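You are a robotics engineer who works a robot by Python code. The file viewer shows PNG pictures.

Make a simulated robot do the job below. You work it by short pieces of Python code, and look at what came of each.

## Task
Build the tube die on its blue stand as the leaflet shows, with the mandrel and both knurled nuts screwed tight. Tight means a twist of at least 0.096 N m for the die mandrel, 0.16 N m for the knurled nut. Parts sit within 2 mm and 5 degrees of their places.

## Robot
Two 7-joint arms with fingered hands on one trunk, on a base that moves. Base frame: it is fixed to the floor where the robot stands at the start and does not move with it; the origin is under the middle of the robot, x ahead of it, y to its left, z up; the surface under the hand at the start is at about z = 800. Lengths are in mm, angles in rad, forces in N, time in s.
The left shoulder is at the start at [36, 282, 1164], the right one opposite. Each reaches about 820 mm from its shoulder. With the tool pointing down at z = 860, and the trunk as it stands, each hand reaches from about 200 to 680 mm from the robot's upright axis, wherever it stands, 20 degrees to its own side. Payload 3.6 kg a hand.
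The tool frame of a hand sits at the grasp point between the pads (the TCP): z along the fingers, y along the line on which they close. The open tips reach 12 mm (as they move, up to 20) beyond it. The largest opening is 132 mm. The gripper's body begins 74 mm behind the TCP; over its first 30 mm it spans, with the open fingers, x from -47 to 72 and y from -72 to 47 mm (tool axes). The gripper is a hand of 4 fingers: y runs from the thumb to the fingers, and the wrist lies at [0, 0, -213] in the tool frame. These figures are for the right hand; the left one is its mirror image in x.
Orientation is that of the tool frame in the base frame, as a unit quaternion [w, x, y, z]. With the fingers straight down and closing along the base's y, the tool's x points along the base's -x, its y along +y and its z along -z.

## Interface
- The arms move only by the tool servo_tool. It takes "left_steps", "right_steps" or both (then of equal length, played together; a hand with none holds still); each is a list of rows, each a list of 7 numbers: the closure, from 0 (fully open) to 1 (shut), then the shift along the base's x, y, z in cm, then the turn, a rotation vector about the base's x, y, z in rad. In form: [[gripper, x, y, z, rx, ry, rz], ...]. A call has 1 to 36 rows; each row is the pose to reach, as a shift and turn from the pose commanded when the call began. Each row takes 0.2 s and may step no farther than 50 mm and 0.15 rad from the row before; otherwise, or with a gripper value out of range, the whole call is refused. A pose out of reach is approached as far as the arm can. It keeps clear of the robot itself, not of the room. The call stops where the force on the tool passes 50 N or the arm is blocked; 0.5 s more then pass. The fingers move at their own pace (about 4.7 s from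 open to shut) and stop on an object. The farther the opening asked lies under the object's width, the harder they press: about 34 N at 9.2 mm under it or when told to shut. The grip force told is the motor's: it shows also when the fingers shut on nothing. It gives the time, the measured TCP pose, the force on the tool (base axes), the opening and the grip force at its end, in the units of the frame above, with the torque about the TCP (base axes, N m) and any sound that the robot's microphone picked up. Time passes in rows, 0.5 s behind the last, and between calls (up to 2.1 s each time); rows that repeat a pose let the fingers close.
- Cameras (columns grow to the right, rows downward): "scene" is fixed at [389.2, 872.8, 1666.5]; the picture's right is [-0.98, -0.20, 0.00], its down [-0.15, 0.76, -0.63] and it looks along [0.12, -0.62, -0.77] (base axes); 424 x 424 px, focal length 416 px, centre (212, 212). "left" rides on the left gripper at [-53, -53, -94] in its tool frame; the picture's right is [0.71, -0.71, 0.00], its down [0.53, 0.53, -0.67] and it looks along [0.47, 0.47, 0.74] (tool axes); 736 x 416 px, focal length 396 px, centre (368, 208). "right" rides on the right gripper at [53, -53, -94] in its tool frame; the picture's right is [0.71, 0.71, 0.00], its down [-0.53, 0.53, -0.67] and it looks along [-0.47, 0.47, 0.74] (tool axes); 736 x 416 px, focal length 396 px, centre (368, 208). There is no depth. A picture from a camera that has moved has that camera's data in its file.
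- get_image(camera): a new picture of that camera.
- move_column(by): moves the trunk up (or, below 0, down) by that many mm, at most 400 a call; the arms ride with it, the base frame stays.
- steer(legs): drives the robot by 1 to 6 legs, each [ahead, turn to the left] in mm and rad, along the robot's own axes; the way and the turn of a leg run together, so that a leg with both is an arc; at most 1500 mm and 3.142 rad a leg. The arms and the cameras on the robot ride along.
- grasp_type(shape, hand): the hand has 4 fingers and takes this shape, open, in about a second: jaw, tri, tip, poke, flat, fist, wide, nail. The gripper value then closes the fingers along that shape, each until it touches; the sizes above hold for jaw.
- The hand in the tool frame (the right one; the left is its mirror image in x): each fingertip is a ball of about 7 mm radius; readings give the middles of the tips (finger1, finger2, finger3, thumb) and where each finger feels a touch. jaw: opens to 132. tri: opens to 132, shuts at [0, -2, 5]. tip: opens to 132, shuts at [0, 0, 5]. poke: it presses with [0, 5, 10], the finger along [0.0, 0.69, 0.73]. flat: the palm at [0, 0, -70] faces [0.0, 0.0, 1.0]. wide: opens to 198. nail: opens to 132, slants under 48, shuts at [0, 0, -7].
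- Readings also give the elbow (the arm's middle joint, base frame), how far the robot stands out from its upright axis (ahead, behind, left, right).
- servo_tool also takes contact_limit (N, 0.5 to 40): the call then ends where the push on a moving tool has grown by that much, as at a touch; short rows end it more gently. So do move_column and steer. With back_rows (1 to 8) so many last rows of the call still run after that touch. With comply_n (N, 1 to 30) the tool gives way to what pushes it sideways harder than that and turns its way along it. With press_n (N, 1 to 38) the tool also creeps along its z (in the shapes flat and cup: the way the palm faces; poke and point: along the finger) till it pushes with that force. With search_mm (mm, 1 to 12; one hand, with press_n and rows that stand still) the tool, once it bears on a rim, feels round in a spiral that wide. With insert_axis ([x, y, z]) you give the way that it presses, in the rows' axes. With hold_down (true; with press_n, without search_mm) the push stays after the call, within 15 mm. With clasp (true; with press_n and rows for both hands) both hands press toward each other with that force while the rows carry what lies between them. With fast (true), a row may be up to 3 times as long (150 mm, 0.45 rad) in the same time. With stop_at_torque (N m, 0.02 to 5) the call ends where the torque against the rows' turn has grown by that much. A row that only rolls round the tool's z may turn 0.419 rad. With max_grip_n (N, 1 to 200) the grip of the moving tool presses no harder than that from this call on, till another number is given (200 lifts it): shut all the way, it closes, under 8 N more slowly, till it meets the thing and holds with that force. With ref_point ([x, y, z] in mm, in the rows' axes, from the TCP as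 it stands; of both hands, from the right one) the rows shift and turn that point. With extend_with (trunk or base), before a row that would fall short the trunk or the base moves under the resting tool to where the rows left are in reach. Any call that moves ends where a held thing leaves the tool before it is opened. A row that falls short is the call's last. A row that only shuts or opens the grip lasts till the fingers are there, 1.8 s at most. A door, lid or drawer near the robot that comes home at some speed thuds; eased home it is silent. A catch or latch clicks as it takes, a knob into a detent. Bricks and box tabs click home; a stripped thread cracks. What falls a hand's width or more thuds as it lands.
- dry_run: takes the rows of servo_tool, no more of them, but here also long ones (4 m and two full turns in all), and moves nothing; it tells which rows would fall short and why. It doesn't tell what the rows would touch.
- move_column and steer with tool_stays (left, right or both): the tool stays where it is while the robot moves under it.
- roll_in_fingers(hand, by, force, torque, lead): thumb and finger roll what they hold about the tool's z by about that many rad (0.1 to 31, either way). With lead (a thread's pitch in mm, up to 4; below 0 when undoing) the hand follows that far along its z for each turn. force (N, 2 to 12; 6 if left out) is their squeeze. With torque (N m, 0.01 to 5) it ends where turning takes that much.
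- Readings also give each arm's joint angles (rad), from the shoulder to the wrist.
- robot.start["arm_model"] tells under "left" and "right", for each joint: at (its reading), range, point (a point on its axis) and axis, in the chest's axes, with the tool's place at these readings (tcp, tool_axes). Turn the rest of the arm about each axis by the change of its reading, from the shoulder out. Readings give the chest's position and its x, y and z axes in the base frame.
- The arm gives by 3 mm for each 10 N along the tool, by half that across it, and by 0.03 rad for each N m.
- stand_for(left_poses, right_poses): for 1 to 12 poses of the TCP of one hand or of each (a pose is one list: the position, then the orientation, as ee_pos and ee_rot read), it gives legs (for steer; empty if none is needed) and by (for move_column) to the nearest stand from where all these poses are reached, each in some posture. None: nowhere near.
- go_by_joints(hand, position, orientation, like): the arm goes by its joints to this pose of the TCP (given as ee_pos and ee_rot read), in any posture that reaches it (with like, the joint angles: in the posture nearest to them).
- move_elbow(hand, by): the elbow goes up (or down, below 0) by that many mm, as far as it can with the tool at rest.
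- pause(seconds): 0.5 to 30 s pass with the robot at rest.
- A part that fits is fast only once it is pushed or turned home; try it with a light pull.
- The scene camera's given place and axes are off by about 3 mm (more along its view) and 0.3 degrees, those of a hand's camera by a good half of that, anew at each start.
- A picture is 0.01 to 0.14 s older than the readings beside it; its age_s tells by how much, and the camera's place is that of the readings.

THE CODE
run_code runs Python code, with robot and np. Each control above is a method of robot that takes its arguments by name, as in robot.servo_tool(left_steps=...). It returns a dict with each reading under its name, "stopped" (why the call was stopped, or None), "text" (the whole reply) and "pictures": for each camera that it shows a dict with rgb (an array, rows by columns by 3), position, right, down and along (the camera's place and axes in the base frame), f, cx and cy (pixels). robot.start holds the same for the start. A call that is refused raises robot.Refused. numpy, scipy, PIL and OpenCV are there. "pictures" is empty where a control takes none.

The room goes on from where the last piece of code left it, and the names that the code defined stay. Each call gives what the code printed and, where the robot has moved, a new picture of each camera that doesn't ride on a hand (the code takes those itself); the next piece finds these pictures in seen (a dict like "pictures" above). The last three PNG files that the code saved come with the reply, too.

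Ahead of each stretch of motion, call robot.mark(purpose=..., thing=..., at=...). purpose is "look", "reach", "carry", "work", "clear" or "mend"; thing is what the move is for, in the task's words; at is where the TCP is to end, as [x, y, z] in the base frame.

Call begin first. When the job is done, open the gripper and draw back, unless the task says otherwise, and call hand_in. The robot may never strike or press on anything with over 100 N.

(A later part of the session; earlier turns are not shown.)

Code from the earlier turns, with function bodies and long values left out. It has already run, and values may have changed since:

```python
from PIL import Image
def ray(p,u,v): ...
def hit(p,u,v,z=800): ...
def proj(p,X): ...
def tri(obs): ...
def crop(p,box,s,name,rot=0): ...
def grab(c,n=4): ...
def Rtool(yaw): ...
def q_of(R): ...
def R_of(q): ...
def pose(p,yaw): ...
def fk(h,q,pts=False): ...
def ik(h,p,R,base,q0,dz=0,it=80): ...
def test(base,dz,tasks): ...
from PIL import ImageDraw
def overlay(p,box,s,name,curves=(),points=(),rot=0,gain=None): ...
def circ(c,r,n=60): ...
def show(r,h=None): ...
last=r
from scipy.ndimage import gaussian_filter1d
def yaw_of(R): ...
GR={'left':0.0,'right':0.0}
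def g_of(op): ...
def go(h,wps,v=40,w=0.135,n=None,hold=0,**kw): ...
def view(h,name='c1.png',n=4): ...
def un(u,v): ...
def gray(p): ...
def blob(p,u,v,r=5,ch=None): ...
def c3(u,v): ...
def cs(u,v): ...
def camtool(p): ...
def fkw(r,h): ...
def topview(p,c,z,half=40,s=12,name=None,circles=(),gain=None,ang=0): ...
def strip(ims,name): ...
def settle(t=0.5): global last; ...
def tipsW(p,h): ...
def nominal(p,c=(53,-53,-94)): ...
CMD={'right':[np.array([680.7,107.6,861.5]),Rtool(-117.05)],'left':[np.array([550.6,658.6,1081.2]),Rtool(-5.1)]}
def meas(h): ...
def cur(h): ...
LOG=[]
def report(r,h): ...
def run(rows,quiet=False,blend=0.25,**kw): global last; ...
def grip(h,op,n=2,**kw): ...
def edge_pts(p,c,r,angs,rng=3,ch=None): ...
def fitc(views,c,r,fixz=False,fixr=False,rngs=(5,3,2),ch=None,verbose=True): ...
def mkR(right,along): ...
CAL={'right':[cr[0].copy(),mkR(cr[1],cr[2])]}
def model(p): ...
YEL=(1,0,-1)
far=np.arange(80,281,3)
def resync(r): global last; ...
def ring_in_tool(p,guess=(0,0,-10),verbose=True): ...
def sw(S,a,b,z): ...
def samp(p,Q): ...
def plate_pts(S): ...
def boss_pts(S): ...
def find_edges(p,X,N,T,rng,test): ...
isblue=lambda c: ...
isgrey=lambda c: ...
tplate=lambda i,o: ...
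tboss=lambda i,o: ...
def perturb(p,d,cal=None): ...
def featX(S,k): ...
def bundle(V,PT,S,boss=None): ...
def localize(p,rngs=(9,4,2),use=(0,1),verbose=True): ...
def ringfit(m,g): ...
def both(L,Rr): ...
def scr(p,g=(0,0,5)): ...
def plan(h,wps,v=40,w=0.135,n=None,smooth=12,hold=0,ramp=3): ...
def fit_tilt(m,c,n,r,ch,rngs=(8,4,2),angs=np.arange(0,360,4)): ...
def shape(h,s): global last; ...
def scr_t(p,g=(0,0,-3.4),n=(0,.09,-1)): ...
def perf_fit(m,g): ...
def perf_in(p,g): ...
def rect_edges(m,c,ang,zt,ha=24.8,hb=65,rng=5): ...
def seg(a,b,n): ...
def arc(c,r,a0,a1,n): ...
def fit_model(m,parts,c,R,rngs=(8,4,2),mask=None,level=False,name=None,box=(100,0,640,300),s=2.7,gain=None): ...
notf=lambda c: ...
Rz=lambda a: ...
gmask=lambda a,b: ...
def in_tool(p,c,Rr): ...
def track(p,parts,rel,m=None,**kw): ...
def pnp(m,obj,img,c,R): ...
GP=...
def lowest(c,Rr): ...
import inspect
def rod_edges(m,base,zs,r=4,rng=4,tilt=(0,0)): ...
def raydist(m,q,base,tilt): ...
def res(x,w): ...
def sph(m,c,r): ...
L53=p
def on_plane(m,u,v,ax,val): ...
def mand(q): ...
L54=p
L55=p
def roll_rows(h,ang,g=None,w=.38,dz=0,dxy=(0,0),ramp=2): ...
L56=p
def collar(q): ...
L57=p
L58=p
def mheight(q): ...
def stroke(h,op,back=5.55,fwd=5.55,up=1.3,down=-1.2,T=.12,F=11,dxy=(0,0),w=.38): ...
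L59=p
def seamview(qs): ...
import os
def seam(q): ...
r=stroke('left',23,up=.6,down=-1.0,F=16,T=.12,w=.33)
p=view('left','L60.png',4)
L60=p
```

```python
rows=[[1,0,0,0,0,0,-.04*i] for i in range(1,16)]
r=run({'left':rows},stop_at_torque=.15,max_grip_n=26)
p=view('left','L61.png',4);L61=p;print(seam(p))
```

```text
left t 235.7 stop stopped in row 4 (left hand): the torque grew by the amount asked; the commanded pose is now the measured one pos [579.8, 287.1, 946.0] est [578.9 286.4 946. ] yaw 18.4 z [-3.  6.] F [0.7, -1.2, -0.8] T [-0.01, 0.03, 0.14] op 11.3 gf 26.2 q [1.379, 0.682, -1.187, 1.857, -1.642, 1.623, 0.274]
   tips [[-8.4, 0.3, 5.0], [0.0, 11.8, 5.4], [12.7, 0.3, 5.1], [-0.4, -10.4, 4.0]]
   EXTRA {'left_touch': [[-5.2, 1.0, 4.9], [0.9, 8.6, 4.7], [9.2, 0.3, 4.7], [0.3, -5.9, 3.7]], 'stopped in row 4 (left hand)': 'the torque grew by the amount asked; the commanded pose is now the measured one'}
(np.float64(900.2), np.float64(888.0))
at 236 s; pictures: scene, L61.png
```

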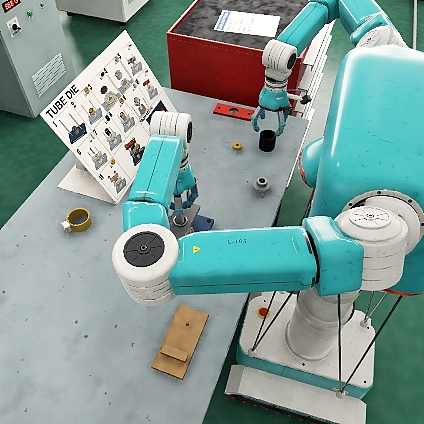

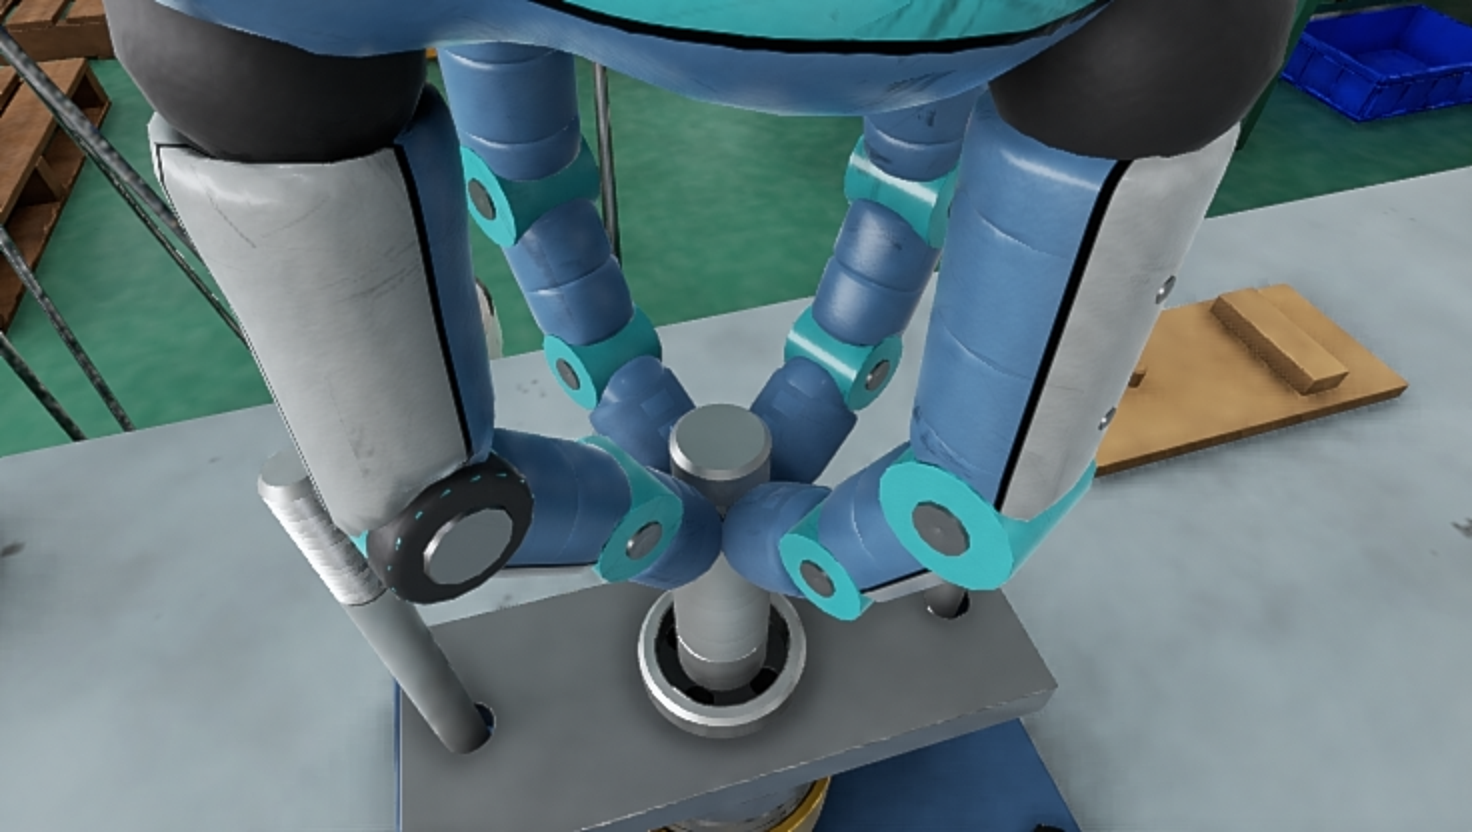

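```python
CMD['right'][0]=np.array([406.8,-118.3,885.4])
print([x['right_ee_pos'] for x in LOG[-12:]])
p=view('right','R26.png',4);R26=p;m=model(p)
```

```text
[[406.1, -118.4, 885.1], [406.3, -118.5, 885.1], [406.3, -118.5, 885.1], [406.2, -118.5, 885.0], [406.2, -118.5, 885.1], [406.3, -118.6, 885.1], [406.1, -118.6, 885.1], [406.2, -118.6, 885.1], [406.4, -118.6, 885.0], [406.2, -118.5, 885.1], [406.4, -118.5, 885.1], [406.4, -118.6, 884.9]]
at 236 s; pictures: R26.png
```

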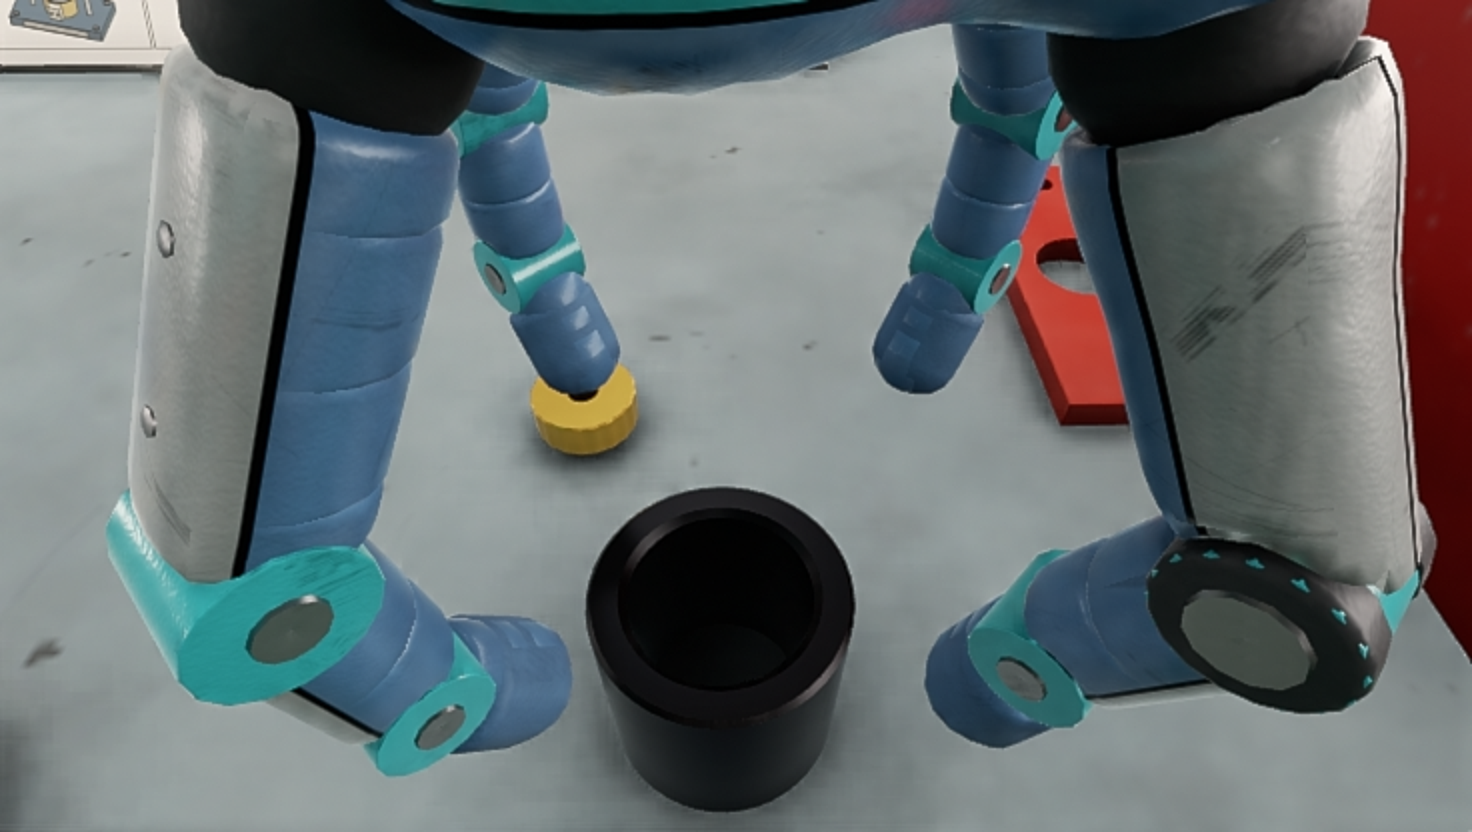

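```python
CMD['right'][0]=np.array([406.3,-118.5,885.1]);R26['ee']=cur('right');m=model(R26)
print(far)
tb=fitc([(m,np.arange(100,261,4))],hit(m,*un(721,600),850),25,fixr=True,rngs=(8,4,2))
bb_=fitc([(m,np.arange(-60,61,4))],np.r_[tb[:2],801.5],25,fixr=True,fixz=True,rngs=(8,4,2))
overlay(m,(270,0,480,200),5,'a.png',[circ(tb[:3],25),circ(bb_[:3],25),circ(tb[:3],17.5)],rot=180,gain=.45)
print(CAL['right'][0])
```

```text
[ 80  83  86  89  92  95  98 101 104 107 110 113 116 119 122 125 128 131 134 137 140 143 146 149 152 155 158 161 164 167 170 173 176 179 182 185 188 191 194
 197 200 203 206 209 212 215 218 221 224 227 230 233 236 239 242 245 248 251 254 257 260 263 266 269 272 275 278]
fit [ 405.44 -113.64  846.63   25.  ] med 0.09 n 41
fit [ 405.15 -113.7   801.5    25.  ] med 0.09 n 31
[ 55.12 -52.27 -94.09]
at 236 s; pictures: a.png
```

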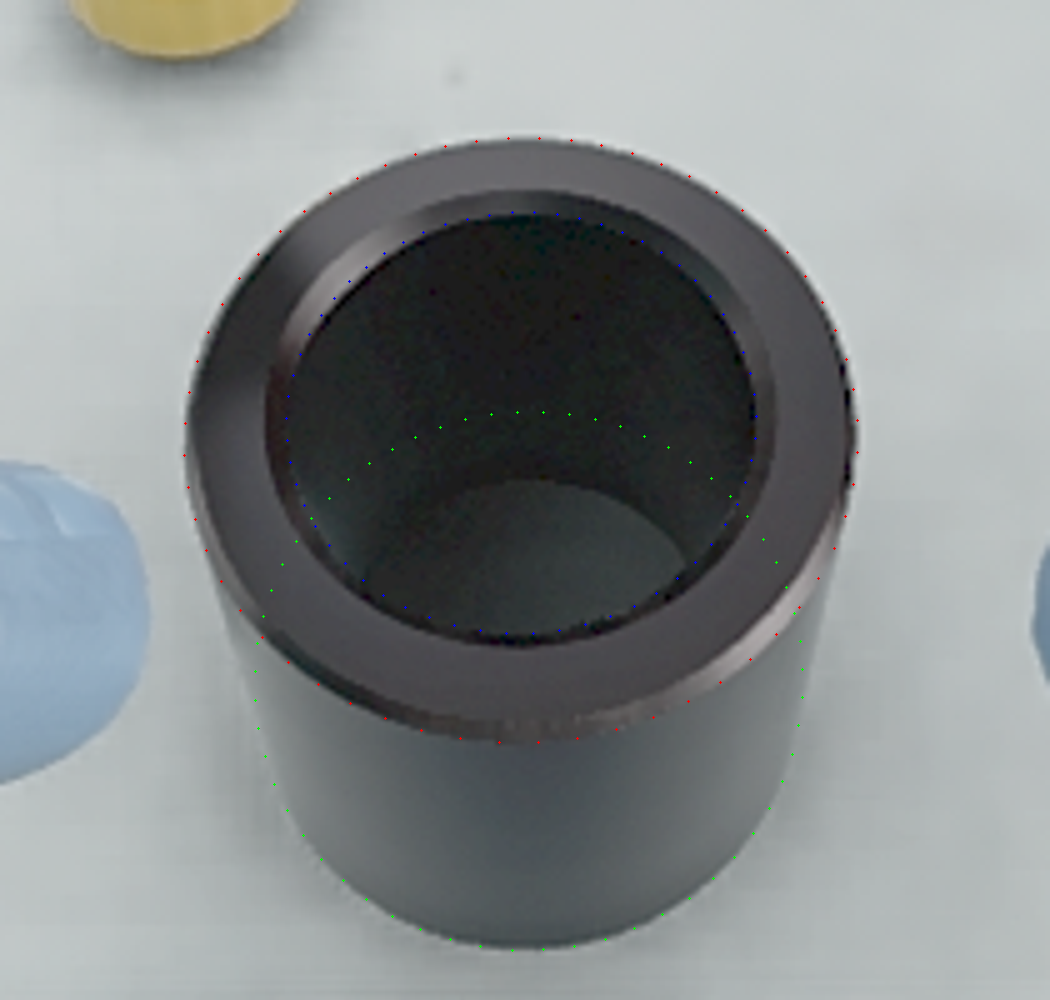

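```python
e=cur('left')[0]
robot.mark(purpose='reach',thing='black die body',at=[405.3,-113.7,838])
g=g_of(24)
Lr=plan('left',[(e+[0,0,2],None,24),(e+[0,0,45],None,24),((640,335,995),-15,50),((735,405,985),-72,85)],v=[2,20,36,36],w=.14)
for row in Lr[:4]: row[0]=g
Lr=[[g,0,0,0,0,0,0]]+Lr
Rr=plan('right',[((405.3,-113.7,862),-54.4,66),((405.3,-113.7,838),-54.4,62)],v=8)
Rr=[[GR['right'],0,0,0,0,0,0]]*max(0,len(Lr)-len(Rr)-6)+Rr
print(robot.dry_run(left_steps=both(Lr,Rr)['left'],right_steps=both(Lr,Rr)['right'])['text'])
r=run(both(Lr,Rr))
p=view('right','R27.png',3);R27=p;m=model(p);e,R=m['ee']
x=fitc([(m,np.arange(130,231,4)),(m,np.arange(-40,41,4))],tb[:3],25,fixr=True,fixz=True,rngs=(6,4,2));print(R.inv().apply(x[:3]-e))
```

```text
every row is in reach
left fingertips at the last pose, as now bent (base frame): [[738.0, 397.0, 980.0], [747.0, 409.0, 980.0], [731.0, 417.0, 980.0], [726.0, 402.0, 981.0]]
right fingertips at the last pose, as now bent (base frame): [[381.0, -79.0, 834.0], [440.0, -89.0, 833.0], [430.0, -147.0, 834.0], [371.0, -137.0, 833.0]]
left t 240.4 stop None pos [735.8, 406.1, 984.3] est [735.2 405.3 984.8] yaw -72.0 z [ 0. -3.] F [0.3, 0.0, -0.2] T [0.0, 0.0, -0.01] op 84.0 gf 0.2 q [1.414, 0.819, -1.133, 1.314, -1.595, 1.651, -1.96]
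   tips [[-48.8, -0.1, 4.9], [0.3, 49.1, 4.7], [48.7, -0.3, 5.2], [-0.2, -49.5, 5.5]]
right t 240.4 stop None pos [403.9, -112.4, 840.1] est [ 405.  -113.4  838.5] yaw -54.5 z [0. 4.] F [0.2, 0.3, 0.5] T [0.01, 0.01, -0.02] op 63.0 gf 0.1 q [0.714, 1.4, -1.103, 2.449, 1.169, -1.342, 0.529]
   tips [[38.2, -0.2, 6.4], [0.0, 38.3, 5.1], [-38.1, -0.4, 4.6], [0.1, -38.3, 4.6]]
fit [ 405.71 -113.89  846.63   25.  ] med 0.2 n 45
[-0.85  0.33 -8.11]
at 240 s; pictures: scene, R27.png
```

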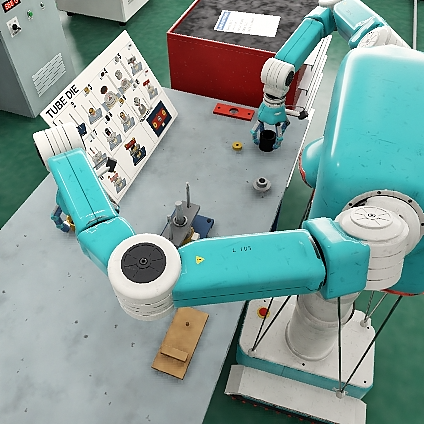

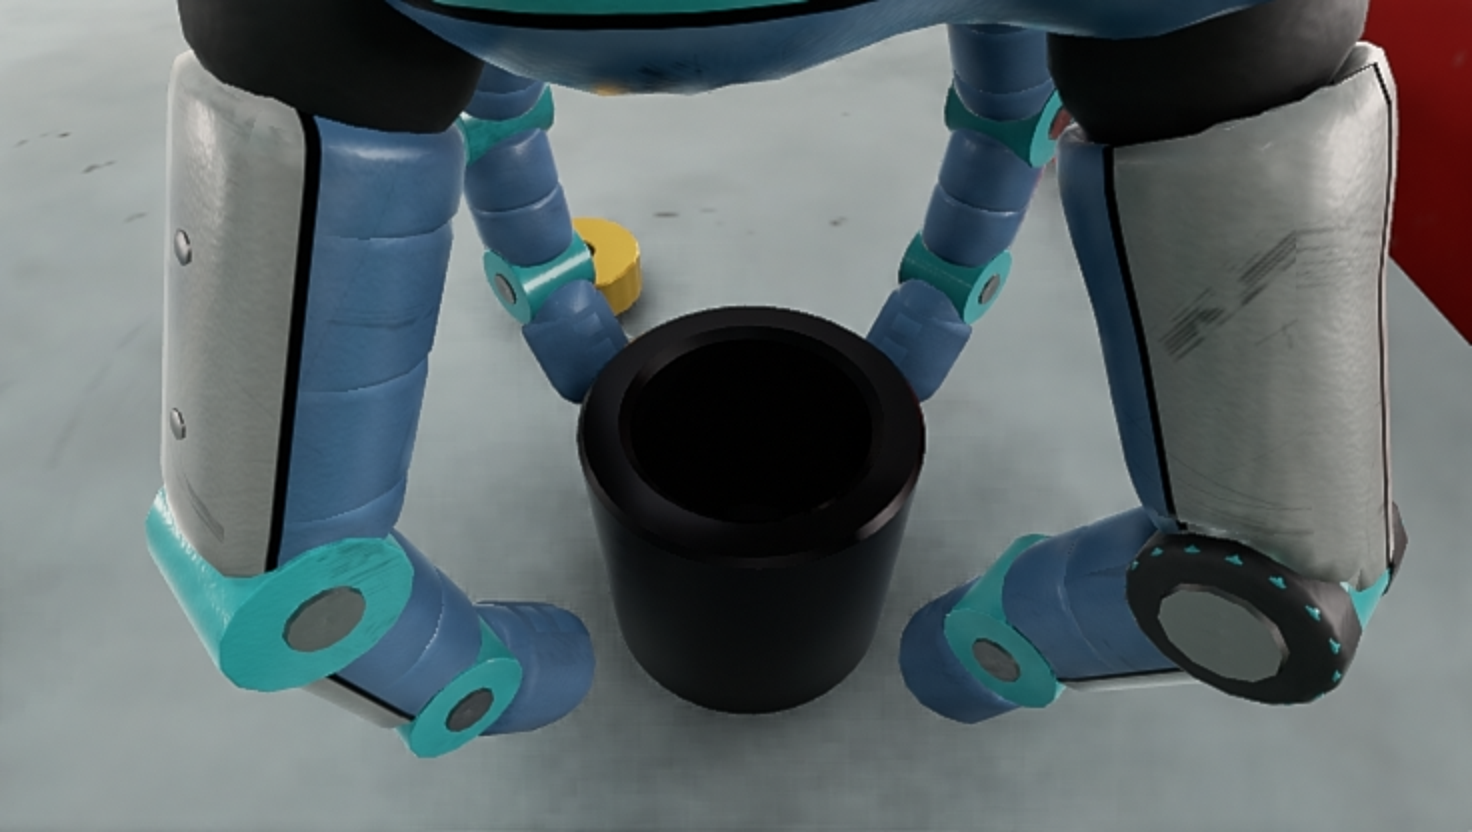

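```python
r=grip('right',0,n=4,max_grip_n=26)
robot.mark(purpose='carry',thing='black die body',at=[578,286,920])
e=cur('right')[0]
r=go('right',[(e+[3,3,20],None,None)],v=7)
p=view('right','R28.png',3);R28=p
def body(q):
    m=model(q);e,R=m['ee']
    t=fitc([(m,np.arange(150,211,4)),(m,np.arange(-100,101,4))],e+R.apply([0,0,-8]),25,fixr=True,rngs=(5,3,2),verbose=False)
    b=fitc([(m,np.arange(-55,56,4))],t[:3]-[0,0,45],25,fixr=True,fixz=True,rngs=(5,3,2),verbose=False)
    print('top',t[:3].round(2),R.inv().apply(t[:3]-e).round(2),'bottom',b[:3].round(2),R.inv().apply(b[:3]-e).round(2));return t,b
body(R27);t,b=body(p)
```

```text
right t 242.6 stop None pos [405.1, -112.9, 839.1] est [ 405.  -113.4  838.5] yaw -54.5 z [-3.  4.] F [0.2, 0.1, 0.2] T [0.0, -0.02, 0.02] op 45.5 gf 26.1 q [0.712, 1.398, -1.103, 2.447, 1.166, -1.342, 0.529]
   tips [[24.6, -0.4, 3.8], [0.0, 30.6, 3.7], [-30.2, 0.0, 5.4], [0.0, -25.5, 4.0]]
   EXTRA {'left_mean force': [0.2, -0.18, -0.13], 'right_mean force': [0.19, -0.17, -0.1], 'right_touch': [[22.8, 0.1, 4.4], [-0.4, 25.5, 5.1], [-26.6, -0.1, 5.4], [0.1, -23.2, 4.5]]}
right t 243.6 stop None pos [407.9, -109.0, 859.8] est [ 407.9 -110.   858.8] yaw -54.5 z [0. 4.] F [0.9, 0.9, -4.0] T [-0.07, 0.02, 0.0] op 45.1 gf 26.4 q [0.754, 1.417, -1.072, 2.471, 1.236, -1.37, 0.536]
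   tips [[24.6, -0.4, 3.8], [0.0, 30.6, 3.7], [-30.2, 0.0, 5.4], [0.0, -25.5, 4.0]]
   EXTRA {'right_touch': [[21.3, 0.1, 4.3], [0.6, 26.3, 4.3], [-27.0, 0.4, 4.7], [-0.6, -23.3, 3.9]]}
top [ 405.43 -113.77  847.03] [-0.59  0.17 -8.5 ] bottom [ 404.97 -113.82  802.03] [-0.41 -0.27 36.5 ]
top [ 408.67 -110.46  867.95] [-0.76  0.36 -9.1 ] bottom [ 408.07 -110.39  822.95] [-0.43 -0.15 35.9 ]
at 244 s; pictures: scene, R28.png
```

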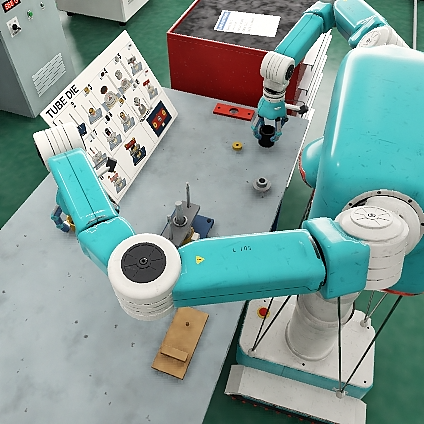

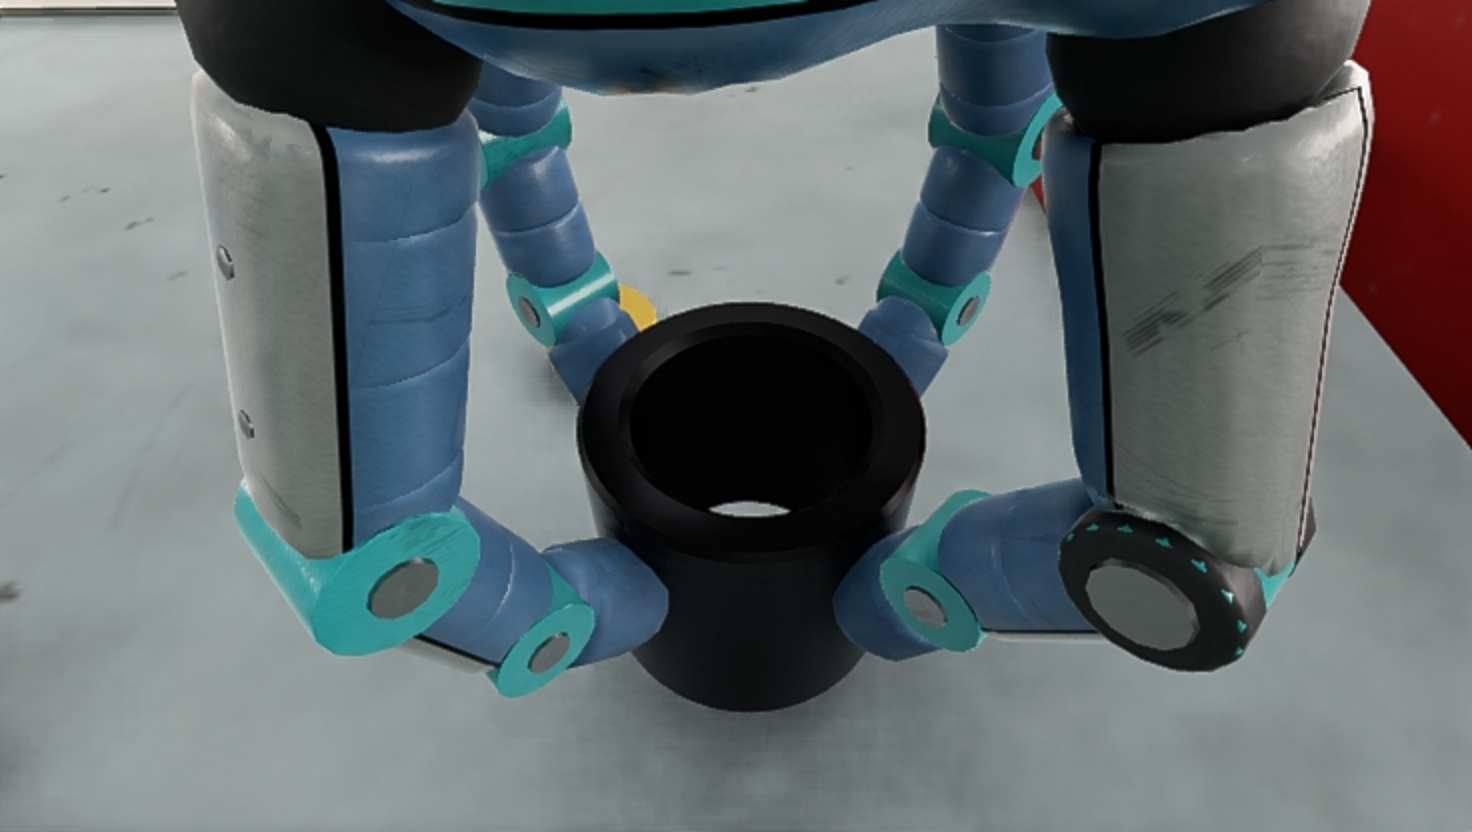

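```python
rows=plan('right',[((440,-40,930),None,None),((525,190,1016),None,None),((574,280,1016),None,None),((577.5,285.5,1003),None,None),((577.5,285.5,982),None,None)],v=[24,28,22,14,12])
print(len(rows),robot.dry_run(right_steps=rows)['text'])
r=run({'right':rows})
p=view('right','R29.png',4);R29=p;m=model(p)
t,b=body(p)
x=fitc([(m,np.arange(-70,71,4))],[577,285,889.3],17.05,fixr=True,fixz=True,rngs=(5,3,2))
overlay(m,(260,0,460,110),7,'a.png',[circ(x[:3],17),circ(b[:3],25)],rot=180)
```

```text
25 every row is in reach
right fingertips at the last pose, as now bent (base frame): [[564.0, 306.0, 978.0], [602.0, 303.0, 978.0], [596.0, 260.0, 977.0], [557.0, 270.0, 978.0]]
right t 249.1 stop None pos [579.0, 285.1, 981.0] est [577.9 285.4 981.8] yaw -54.5 z [-3.  4.] F [0.0, -0.6, -3.9] T [-0.04, 0.01, -0.03] op 45.2 gf 26.1 q [1.627, 0.103, -1.171, 1.255, 1.508, -1.651, 0.744]
   tips [[24.6, -0.4, 3.8], [0.0, 30.6, 3.7], [-31.2, -0.7, 4.1], [0.0, -25.5, 4.0]]
   EXTRA {'right_touch': [[21.9, -0.1, 4.0], [-0.3, 25.8, 4.7], [-27.3, 0.5, 3.7], [0.1, -22.4, 3.5]]}
top [578.57 285.02 990.92] [-0.69  0.36 -9.17] bottom [578.   285.07 945.92] [-0.43 -0.13 35.83]
fit [575.73 285.74 889.3   17.05] med 0.1 n 36
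at 249 s; pictures: scene, R29.png, a.png
```

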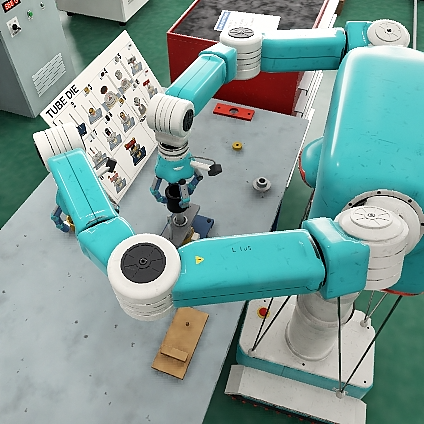

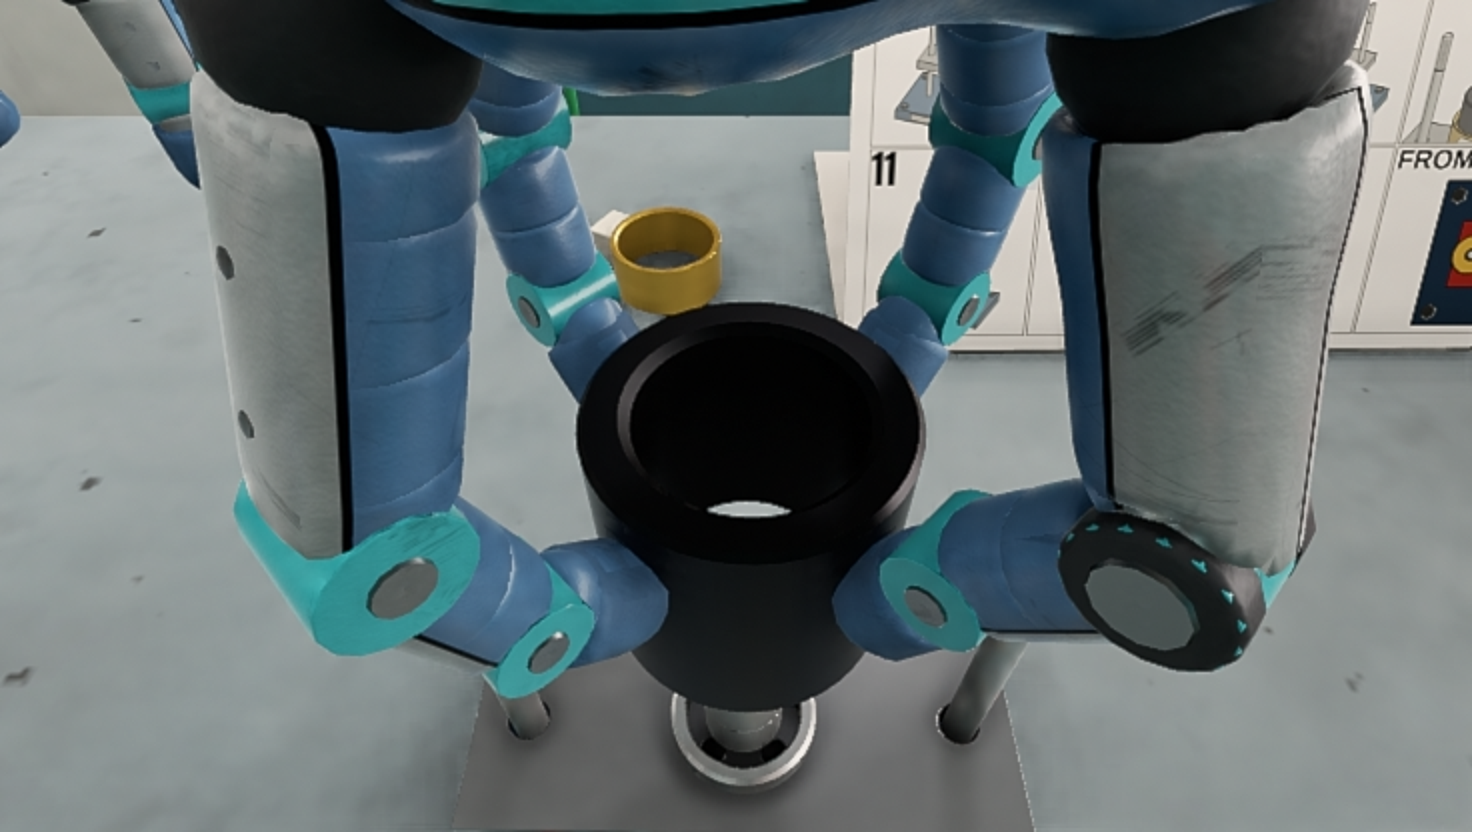

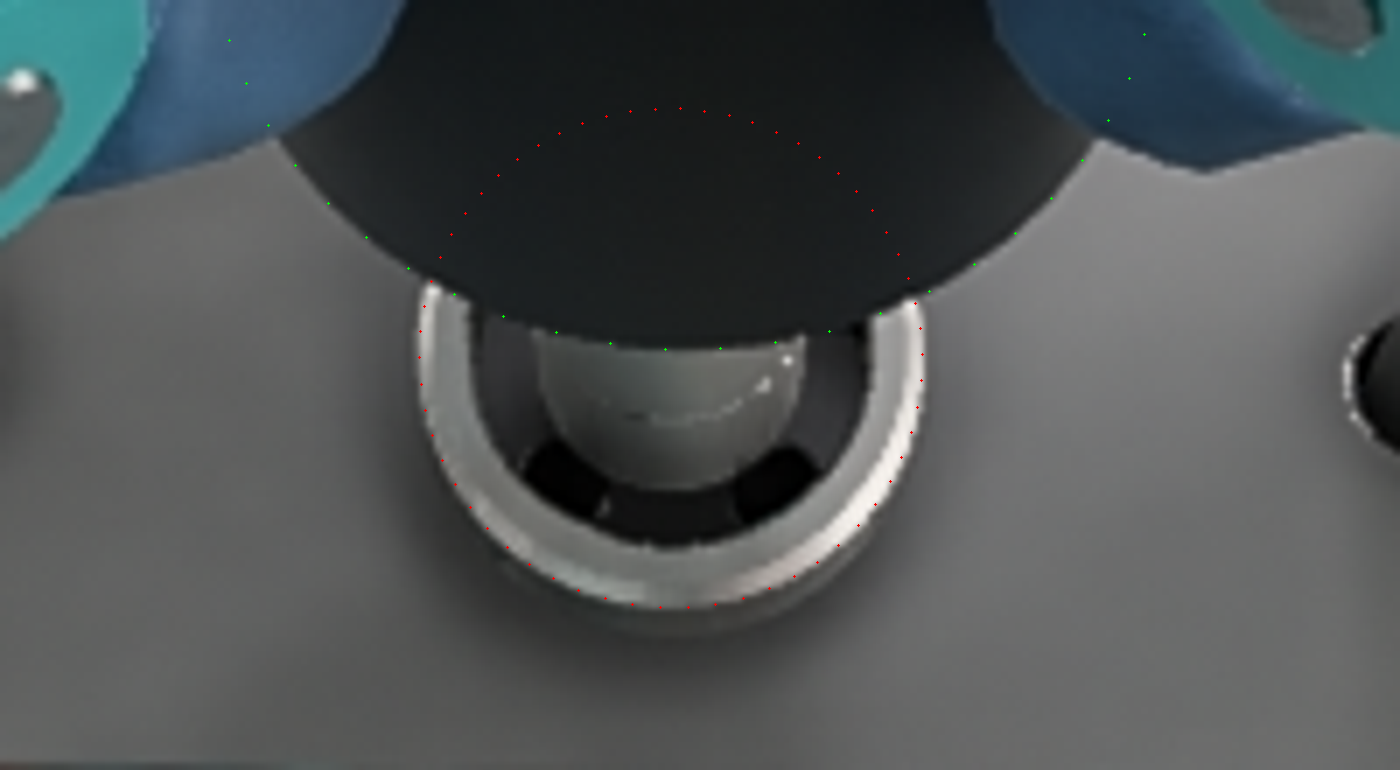

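```python
e=cur('right')[0];t_=e[:2]+[-1.8,.6]
r=go('right',[(np.r_[t_,965],None,None),(np.r_[t_,932],None,None),(np.r_[t_,914],None,None)],v=[6,6,3],contact_limit=7)
p=view('right','R30.png',4);R30=p;m=model(p)
t,b=body(p)
GP2=[(a,b_) for a,b_ in GP if np.abs(a[:,2]).max()<.6]
cG,RG=fit_model(m,GP2,[576,285.5,882.3],Rz(-10.2),mask=gmask,rngs=(8,4,2),level=True,name='o.png')
```

```text
right t 253.3 stop stopped in row 18 (right hand): the force on the tool changed by as much as was asked; the commanded pose now lies on the row's line, as far along as the tool got pos [577.2, 285.8, 920.4] est [576.4 286.  920.4] yaw -54.5 z [-3.  4.] F [-0.1, 1.0, -2.6] T [0.03, 0.01, 0.02] op 45.2 gf 26.3 q [1.539, 0.079, -1.26, 1.253, 1.447, -1.557, 0.745]
   tips [[24.6, -0.4, 3.8], [0.0, 30.6, 3.7], [-31.2, -0.7, 4.1], [0.0, -25.5, 4.0]]
   EXTRA {'right_touch': [[22.0, 0.2, 4.6], [-0.1, 26.3, 4.3], [-27.0, 0.7, 4.5], [-0.1, -23.3, 4.2]], 'stopped in row 18 (right hand)': "the force on the tool changed by as much as was asked; the commanded pose now lies on the row's line, as far along as the tool got"}
top [575.54 285.8  928.39] [ 0.38 -0.74 -7.99] bottom [576.92 285.55 883.39] [-0.76  0.2  37.01]
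model [576.84 286.04 882.23] ang -9.84 normal(deg) [0. 0.] med 0.25 n 58
at 253 s; pictures: scene, R30.png, o.png
```

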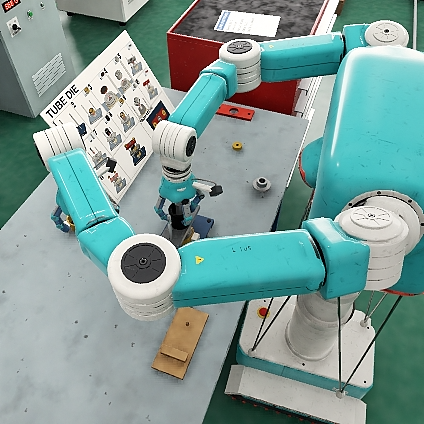

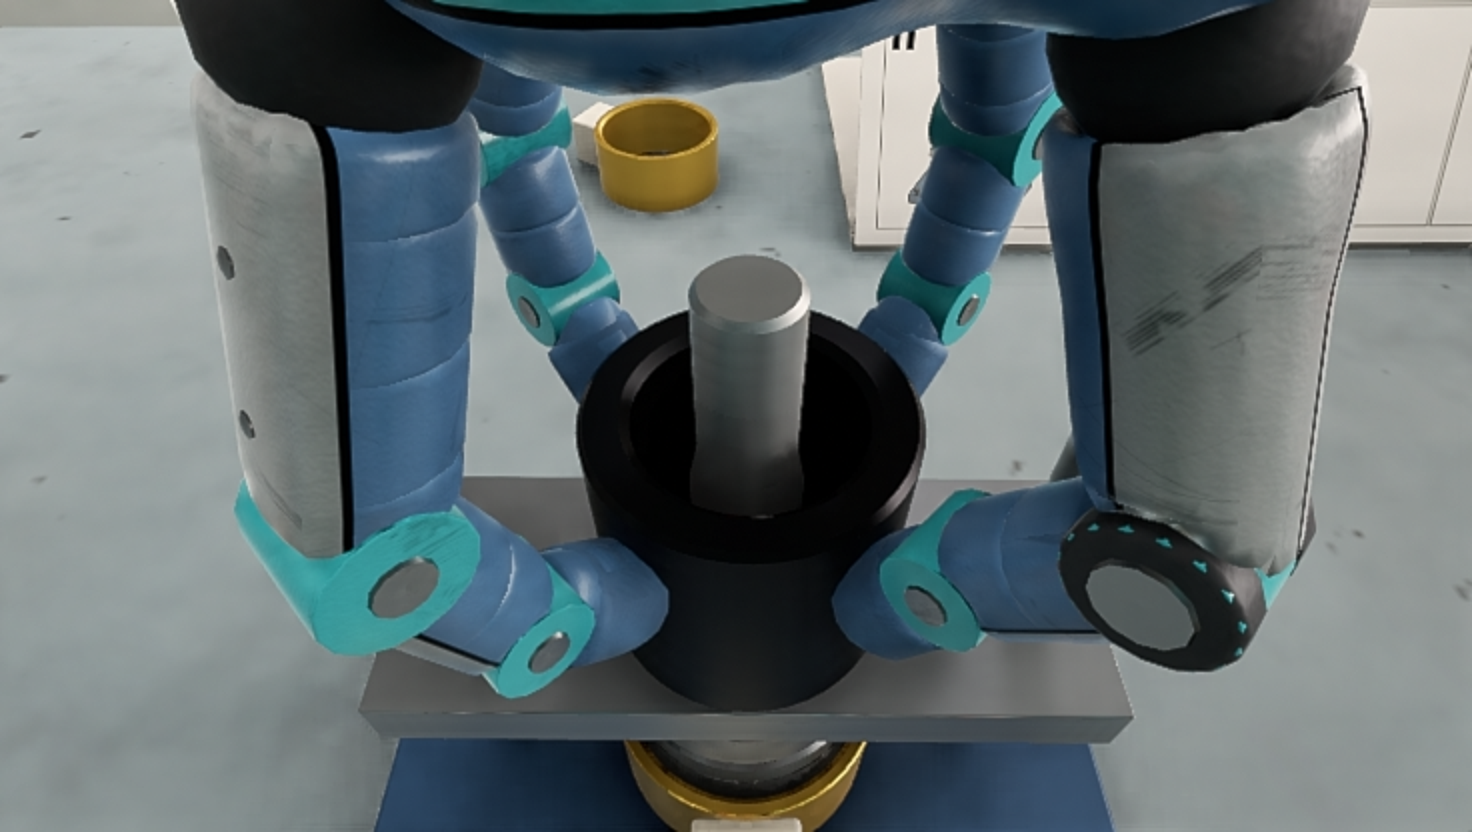

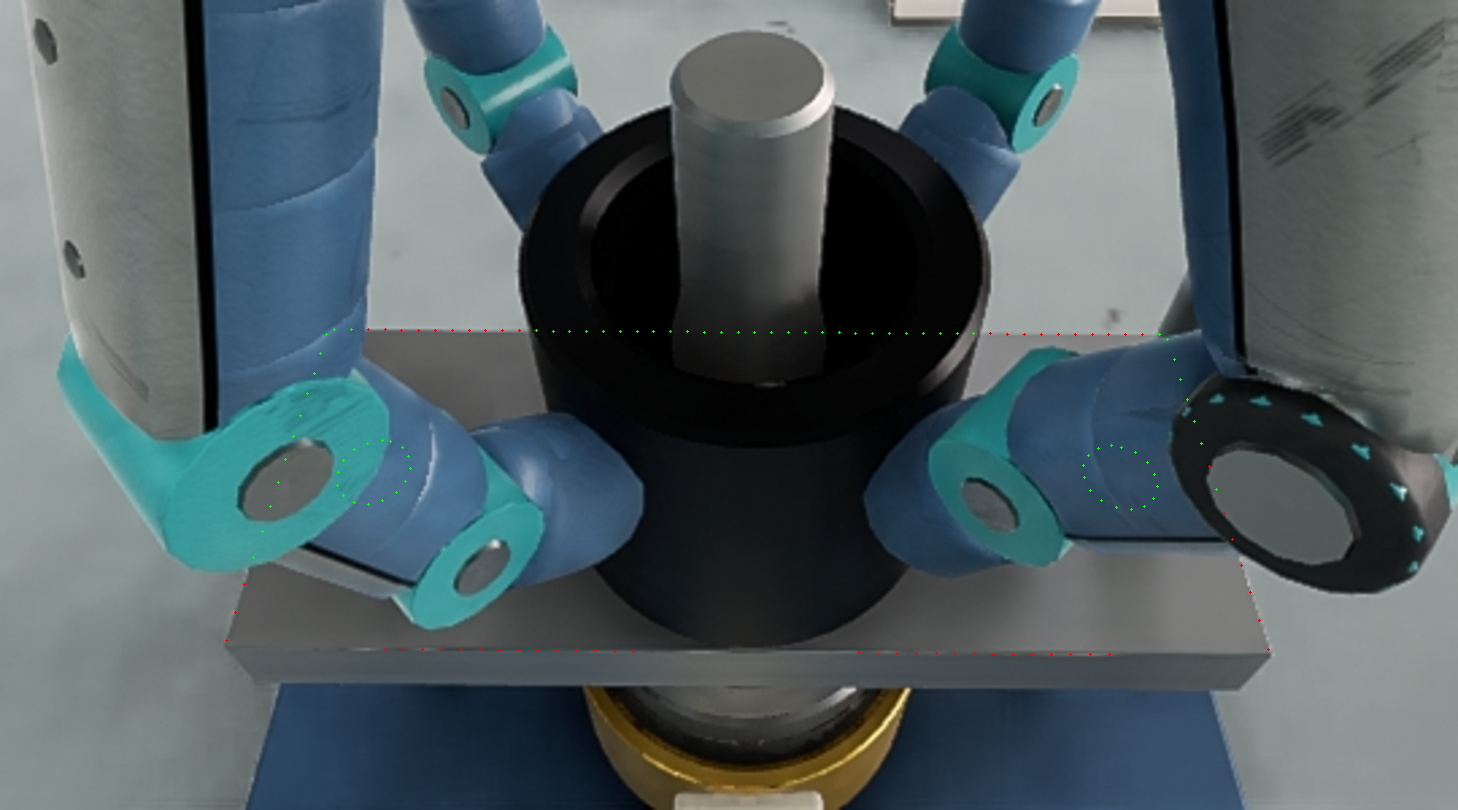

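```python
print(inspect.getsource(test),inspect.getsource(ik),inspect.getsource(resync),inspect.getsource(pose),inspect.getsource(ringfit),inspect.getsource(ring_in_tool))
print(tri([(model(R29),*un(666,237)),(model(R30),*un(657,127)),(model(L53),*un(86,449))]))
print('ring',tri([(model(L53),*un(1384,433)),(model(L55),*un(1418,394)),(model(L60),*un(-60,440))]), hit(model(L53),*un(1384,433),831))
Lp=[pose((858,279,822),-84),pose((578.5,286,905),35.6),pose((578.5,286,1000),35.6),pose((467,283,815),150),pose((587,337,965),150)]
Rp=[pose((401,62,825),-54.4),pose((577,286,945),-54.4),pose((577,286,1000),-54.4),pose((535,-262,815),-144),pose((498,-95,815),0),pose((568,234,965),60)]
r_=robot.stand_for(left_poses=Lp,right_poses=Rp);print(r_['text'] if isinstance(r_,dict) else r_)
```

```text
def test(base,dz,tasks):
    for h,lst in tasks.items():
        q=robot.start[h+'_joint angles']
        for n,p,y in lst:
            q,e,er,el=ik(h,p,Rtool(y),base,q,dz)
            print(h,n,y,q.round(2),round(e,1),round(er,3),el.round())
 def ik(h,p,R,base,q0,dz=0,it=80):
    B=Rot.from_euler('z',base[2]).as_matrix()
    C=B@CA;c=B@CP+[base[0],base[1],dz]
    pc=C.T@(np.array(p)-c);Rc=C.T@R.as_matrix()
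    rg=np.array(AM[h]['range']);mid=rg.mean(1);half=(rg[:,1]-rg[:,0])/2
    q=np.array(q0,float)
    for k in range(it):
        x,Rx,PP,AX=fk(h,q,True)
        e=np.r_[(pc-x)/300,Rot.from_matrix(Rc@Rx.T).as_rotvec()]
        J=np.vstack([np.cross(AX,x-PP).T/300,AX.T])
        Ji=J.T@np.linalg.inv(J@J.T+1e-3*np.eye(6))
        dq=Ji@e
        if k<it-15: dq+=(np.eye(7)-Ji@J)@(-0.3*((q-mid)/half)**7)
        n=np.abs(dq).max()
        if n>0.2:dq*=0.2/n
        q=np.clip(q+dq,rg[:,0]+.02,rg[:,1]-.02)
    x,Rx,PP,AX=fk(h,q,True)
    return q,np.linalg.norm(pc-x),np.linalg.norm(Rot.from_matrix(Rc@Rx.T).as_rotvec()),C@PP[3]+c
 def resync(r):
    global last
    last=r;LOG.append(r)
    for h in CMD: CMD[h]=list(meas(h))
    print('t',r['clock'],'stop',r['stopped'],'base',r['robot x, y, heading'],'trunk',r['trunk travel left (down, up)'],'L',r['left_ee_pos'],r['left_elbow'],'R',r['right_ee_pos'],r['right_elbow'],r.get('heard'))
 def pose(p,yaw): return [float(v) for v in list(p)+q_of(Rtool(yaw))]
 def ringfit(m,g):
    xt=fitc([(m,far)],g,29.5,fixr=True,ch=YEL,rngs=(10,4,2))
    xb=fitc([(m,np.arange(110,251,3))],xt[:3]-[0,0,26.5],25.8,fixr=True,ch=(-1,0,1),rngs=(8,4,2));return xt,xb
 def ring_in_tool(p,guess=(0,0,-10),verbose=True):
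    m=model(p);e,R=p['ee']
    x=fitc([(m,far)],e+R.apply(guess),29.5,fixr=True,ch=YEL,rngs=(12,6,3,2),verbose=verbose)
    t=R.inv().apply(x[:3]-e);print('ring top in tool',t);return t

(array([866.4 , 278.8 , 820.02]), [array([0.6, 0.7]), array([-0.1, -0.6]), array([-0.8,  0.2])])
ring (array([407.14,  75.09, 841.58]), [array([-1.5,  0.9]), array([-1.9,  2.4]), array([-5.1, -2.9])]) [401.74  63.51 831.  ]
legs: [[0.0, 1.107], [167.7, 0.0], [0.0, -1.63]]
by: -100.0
at 253 s; pictures: scene
```

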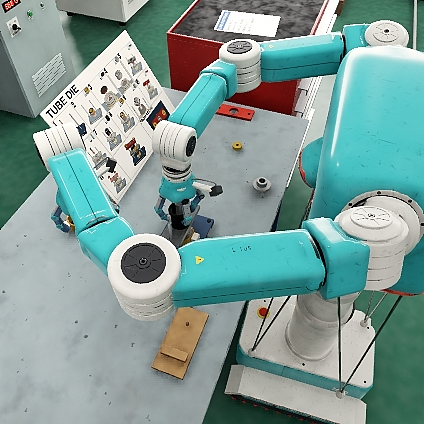

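```python
for q,(u,v) in ((R29,(666,237)),(R30,(657,127)),(L53,(86,449))):
    m=model(q);fitc([(m,far)],hit(m,*un(u,v),828.5),29.5,fixz=True,ch=YEL,rngs=(4,2))
BD=(856,279)
tasks={'left':[('band',(*BD,824),-84),('band up',(*BD,880),-84),('band pl',(578.5,286,905),35.6),('over',(578.5,286,1000),35.6),('nutA',(467,283,815),100),('nutL',(587,337,965),150)],
'right':[('ring',(401,62,825),-54.4),('ringup',(420,100,930),-54.4),('pl',(577,286,945),-54.4),('over',(577,286,1000),-54.4),('red',(535,-262,815),-144),('nutB',(498,-95,815),0),('nutR',(568,234,965),60)]}
def arc_end(b,d,t):
    h=b[2]+t/2;c=d*np.sinc(t/2/np.pi);return np.array([b[0]+c*np.cos(h),b[1]+c*np.sin(h),b[2]+t])
b0=last['robot x, y, heading']
for d,t,dz in ((36,-.17,0),(30,-.17,-50),(30,-.23,0)):
    b=arc_end(b0,d,t);print(d,t,dz,b);test(b,dz,tasks)
```

```text
fit [851.71 279.48 828.5   28.86] med 0.08 n 67
fit [851.56 279.97 828.5   28.57] med 0.13 n 67
fit [856.1  281.57 828.5   29.09] med 0.02 n 57
36 -0.17 0 [200.97 218.73  -0.27]
left band -84 [ 1.34  0.45 -1.39  0.62 -1.56  1.32 -2.36] 0.0 0.0 [ 621.  432. 1109.]
left band up -84 [ 1.45  0.55 -1.48  0.76 -1.44  1.36 -2.29] 0.0 0.0 [ 629.  449. 1150.]
left band pl 35.6 [ 1.53  0.94 -1.59  2.19 -1.64  1.26  0.87] 0.0 0.0 [ 618.  558. 1209.]
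left over 35.6 [ 1.78  1.04 -1.56  2.21 -1.35  1.3   0.8 ] 0.0 0.0 [ 599.  566. 1283.]
left nutA 100 [ 1.14  0.7  -1.56  2.36 -2.09  1.46  2.36] 0.0 0.0 [ 610.  531. 1074.]
left nutL 150 [ 1.68  1.18 -1.61  2.29 -1.46  1.26  2.72] 0.0 0.0 [ 586.  614. 1263.]
right ring -54.4 [ 1.38  0.58 -1.71  2.32  1.14 -1.3   1.2 ] 0.0 0.0 [ 442. -211. 1126.]
right ringup -54.4 [ 1.73  0.55 -1.57  2.31  1.55 -1.24  1.2 ] 0.0 0.0 [ 460. -171. 1236.]
right pl -54.4 [ 1.84 -0.06 -1.48  1.18  1.79 -1.36  0.68] 0.0 0.0 [ 474.   21. 1211.]
right over -54.4 [ 1.95 -0.02 -1.43  1.18  1.88 -1.42  0.66] 0.0 0.0 [ 469.   19. 1247.]
right red -144 [ 1.14  1.23 -1.48  1.7   1.49 -1.13  1.4 ] 0.0 0.0 [ 289. -350. 1153.]
right nutB 0 [ 1.2   1.02 -1.53  2.06  1.27 -1.23 -0.5 ] 0.0 0.0 [ 346. -318. 1132.]
right nutR 60 [ 1.84  0.13 -1.47  1.43  1.79 -1.36 -1.26] 0.0 0.0 [ 481.  -37. 1232.]
30 -0.17 -50 [195.07 219.81  -0.27]
left band -84 [ 1.42  0.5  -1.41  0.67 -1.5   1.38 -2.33] 0.0 0.0 [ 621.  440. 1089.]
left band up -84 [ 1.54  0.57 -1.51  0.75 -1.37  1.42 -2.31] 0.0 0.0 [ 624.  449. 1129.]
left band pl 35.6 [ 1.68  0.99 -1.59  2.19 -1.48  1.27  0.82] 0.0 0.0 [ 604.  562. 1202.]
left over 35.6 [ 1.92  1.07 -1.56  2.15 -1.19  1.34  0.71] 0.0 0.0 [ 578.  570. 1267.]
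left nutA 100 [ 1.33  0.75 -1.54  2.42 -1.91  1.41  2.41] 0.0 0.0 [ 619.  523. 1082.]
left nutL 150 [ 1.95  1.21 -1.76  2.25 -1.27  1.22  2.62] 0.0 0.0 [ 559.  610. 1269.]
right ring -54.4 [ 1.54  0.63 -1.66  2.38  1.31 -1.27  1.2 ] 0.0 0.0 [ 441. -209. 1130.]
right ringup -54.4 [ 1.84  0.62 -1.49  2.3   1.72 -1.26  1.13] 0.0 0.0 [ 440. -176. 1228.]
right pl -54.4 [ 1.94 -0.03 -1.43  1.15  1.87 -1.42  0.64] 0.0 0.0 [ 464.   22. 1193.]
right over -54.4 [ 2.03  0.01 -1.39  1.12  1.96 -1.49  0.61] 0.0 0.0 [ 456.   23. 1225.]
right red -144 [ 1.25  1.28 -1.48  1.74  1.58 -1.2   1.39] 0.0 0.0 [ 280. -351. 1132.]
right nutB 0 [ 1.32  1.07 -1.52  2.11  1.41 -1.26 -0.51] 0.0 0.0 [ 340. -320. 1120.]
right nutR 60 [ 1.93  0.17 -1.43  1.4   1.88 -1.41 -1.3 ] 0.0 0.0 [ 469.  -36. 1214.]
30 -0.23 0 [194.87 218.93  -0.33]
left band -84 [ 1.31  0.58 -1.39  0.76 -1.56  1.31 -2.28] 0.0 0.0 [ 633.  448. 1112.]
left band up -84 [ 1.43  0.67 -1.49  0.88 -1.44  1.34 -2.24] 0.0 0.0 [ 639.  461. 1154.]
left band pl 35.6 [ 1.5   1.02 -1.58  2.23 -1.65  1.26  0.9 ] 0.0 0.0 [ 626.  557. 1208.]
left over 35.6 [ 1.76  1.11 -1.55  2.25 -1.36  1.31  0.82] 0.0 0.0 [ 606.  566. 1281.]
left nutA 100 [ 1.09  0.76 -1.53  2.39 -2.11  1.48  2.38] 0.0 0.0 [ 616.  528. 1068.]
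left nutL 150 [ 1.63  1.26 -1.57  2.33 -1.48  1.29  2.74] 0.0 0.0 [ 592.  616. 1256.]
right ring -54.4 [ 1.4   0.54 -1.7   2.25  1.18 -1.29  1.11] 0.0 0.0 [ 417. -213. 1128.]
right ringup -54.4 [ 1.74  0.51 -1.57  2.24  1.57 -1.24  1.11] 0.0 0.0 [ 435. -174. 1236.]
right pl -54.4 [ 1.87 -0.15 -1.47  1.06  1.8  -1.37  0.59] 0.0 0.0 [ 450.   31. 1208.]
right over -54.4 [ 1.97 -0.1  -1.42  1.06  1.89 -1.43  0.57] 0.0 0.0 [ 446.   30. 1243.]
right red -144 [ 1.18  1.12 -1.48  1.6   1.51 -1.16  1.35] 0.0 0.0 [ 282. -340. 1145.]
right nutB 0 [ 1.24  0.93 -1.53  1.97  1.31 -1.23 -0.56] 0.0 0.0 [ 332. -309. 1131.]
right nutR 60 [ 1.86  0.06 -1.47  1.33  1.8  -1.37 -1.34] 0.0 0.0 [ 459.  -29. 1229.]
at 253 s; pictures: none, as the robot has not moved
```

```python
S6=grab('scene',4)
crop(S6,(30,20,230,250),6,'a.png')
crop(R29,(230,200,470,416),5,'b.png',180)
e,R=cur('right');print(proj(S6,e+R.apply([53,-53,-94])),proj(S6,e))
```

```text
[212.58 192.43] [182.37 211.11]
at 253 s; pictures: a.png, b.png
```

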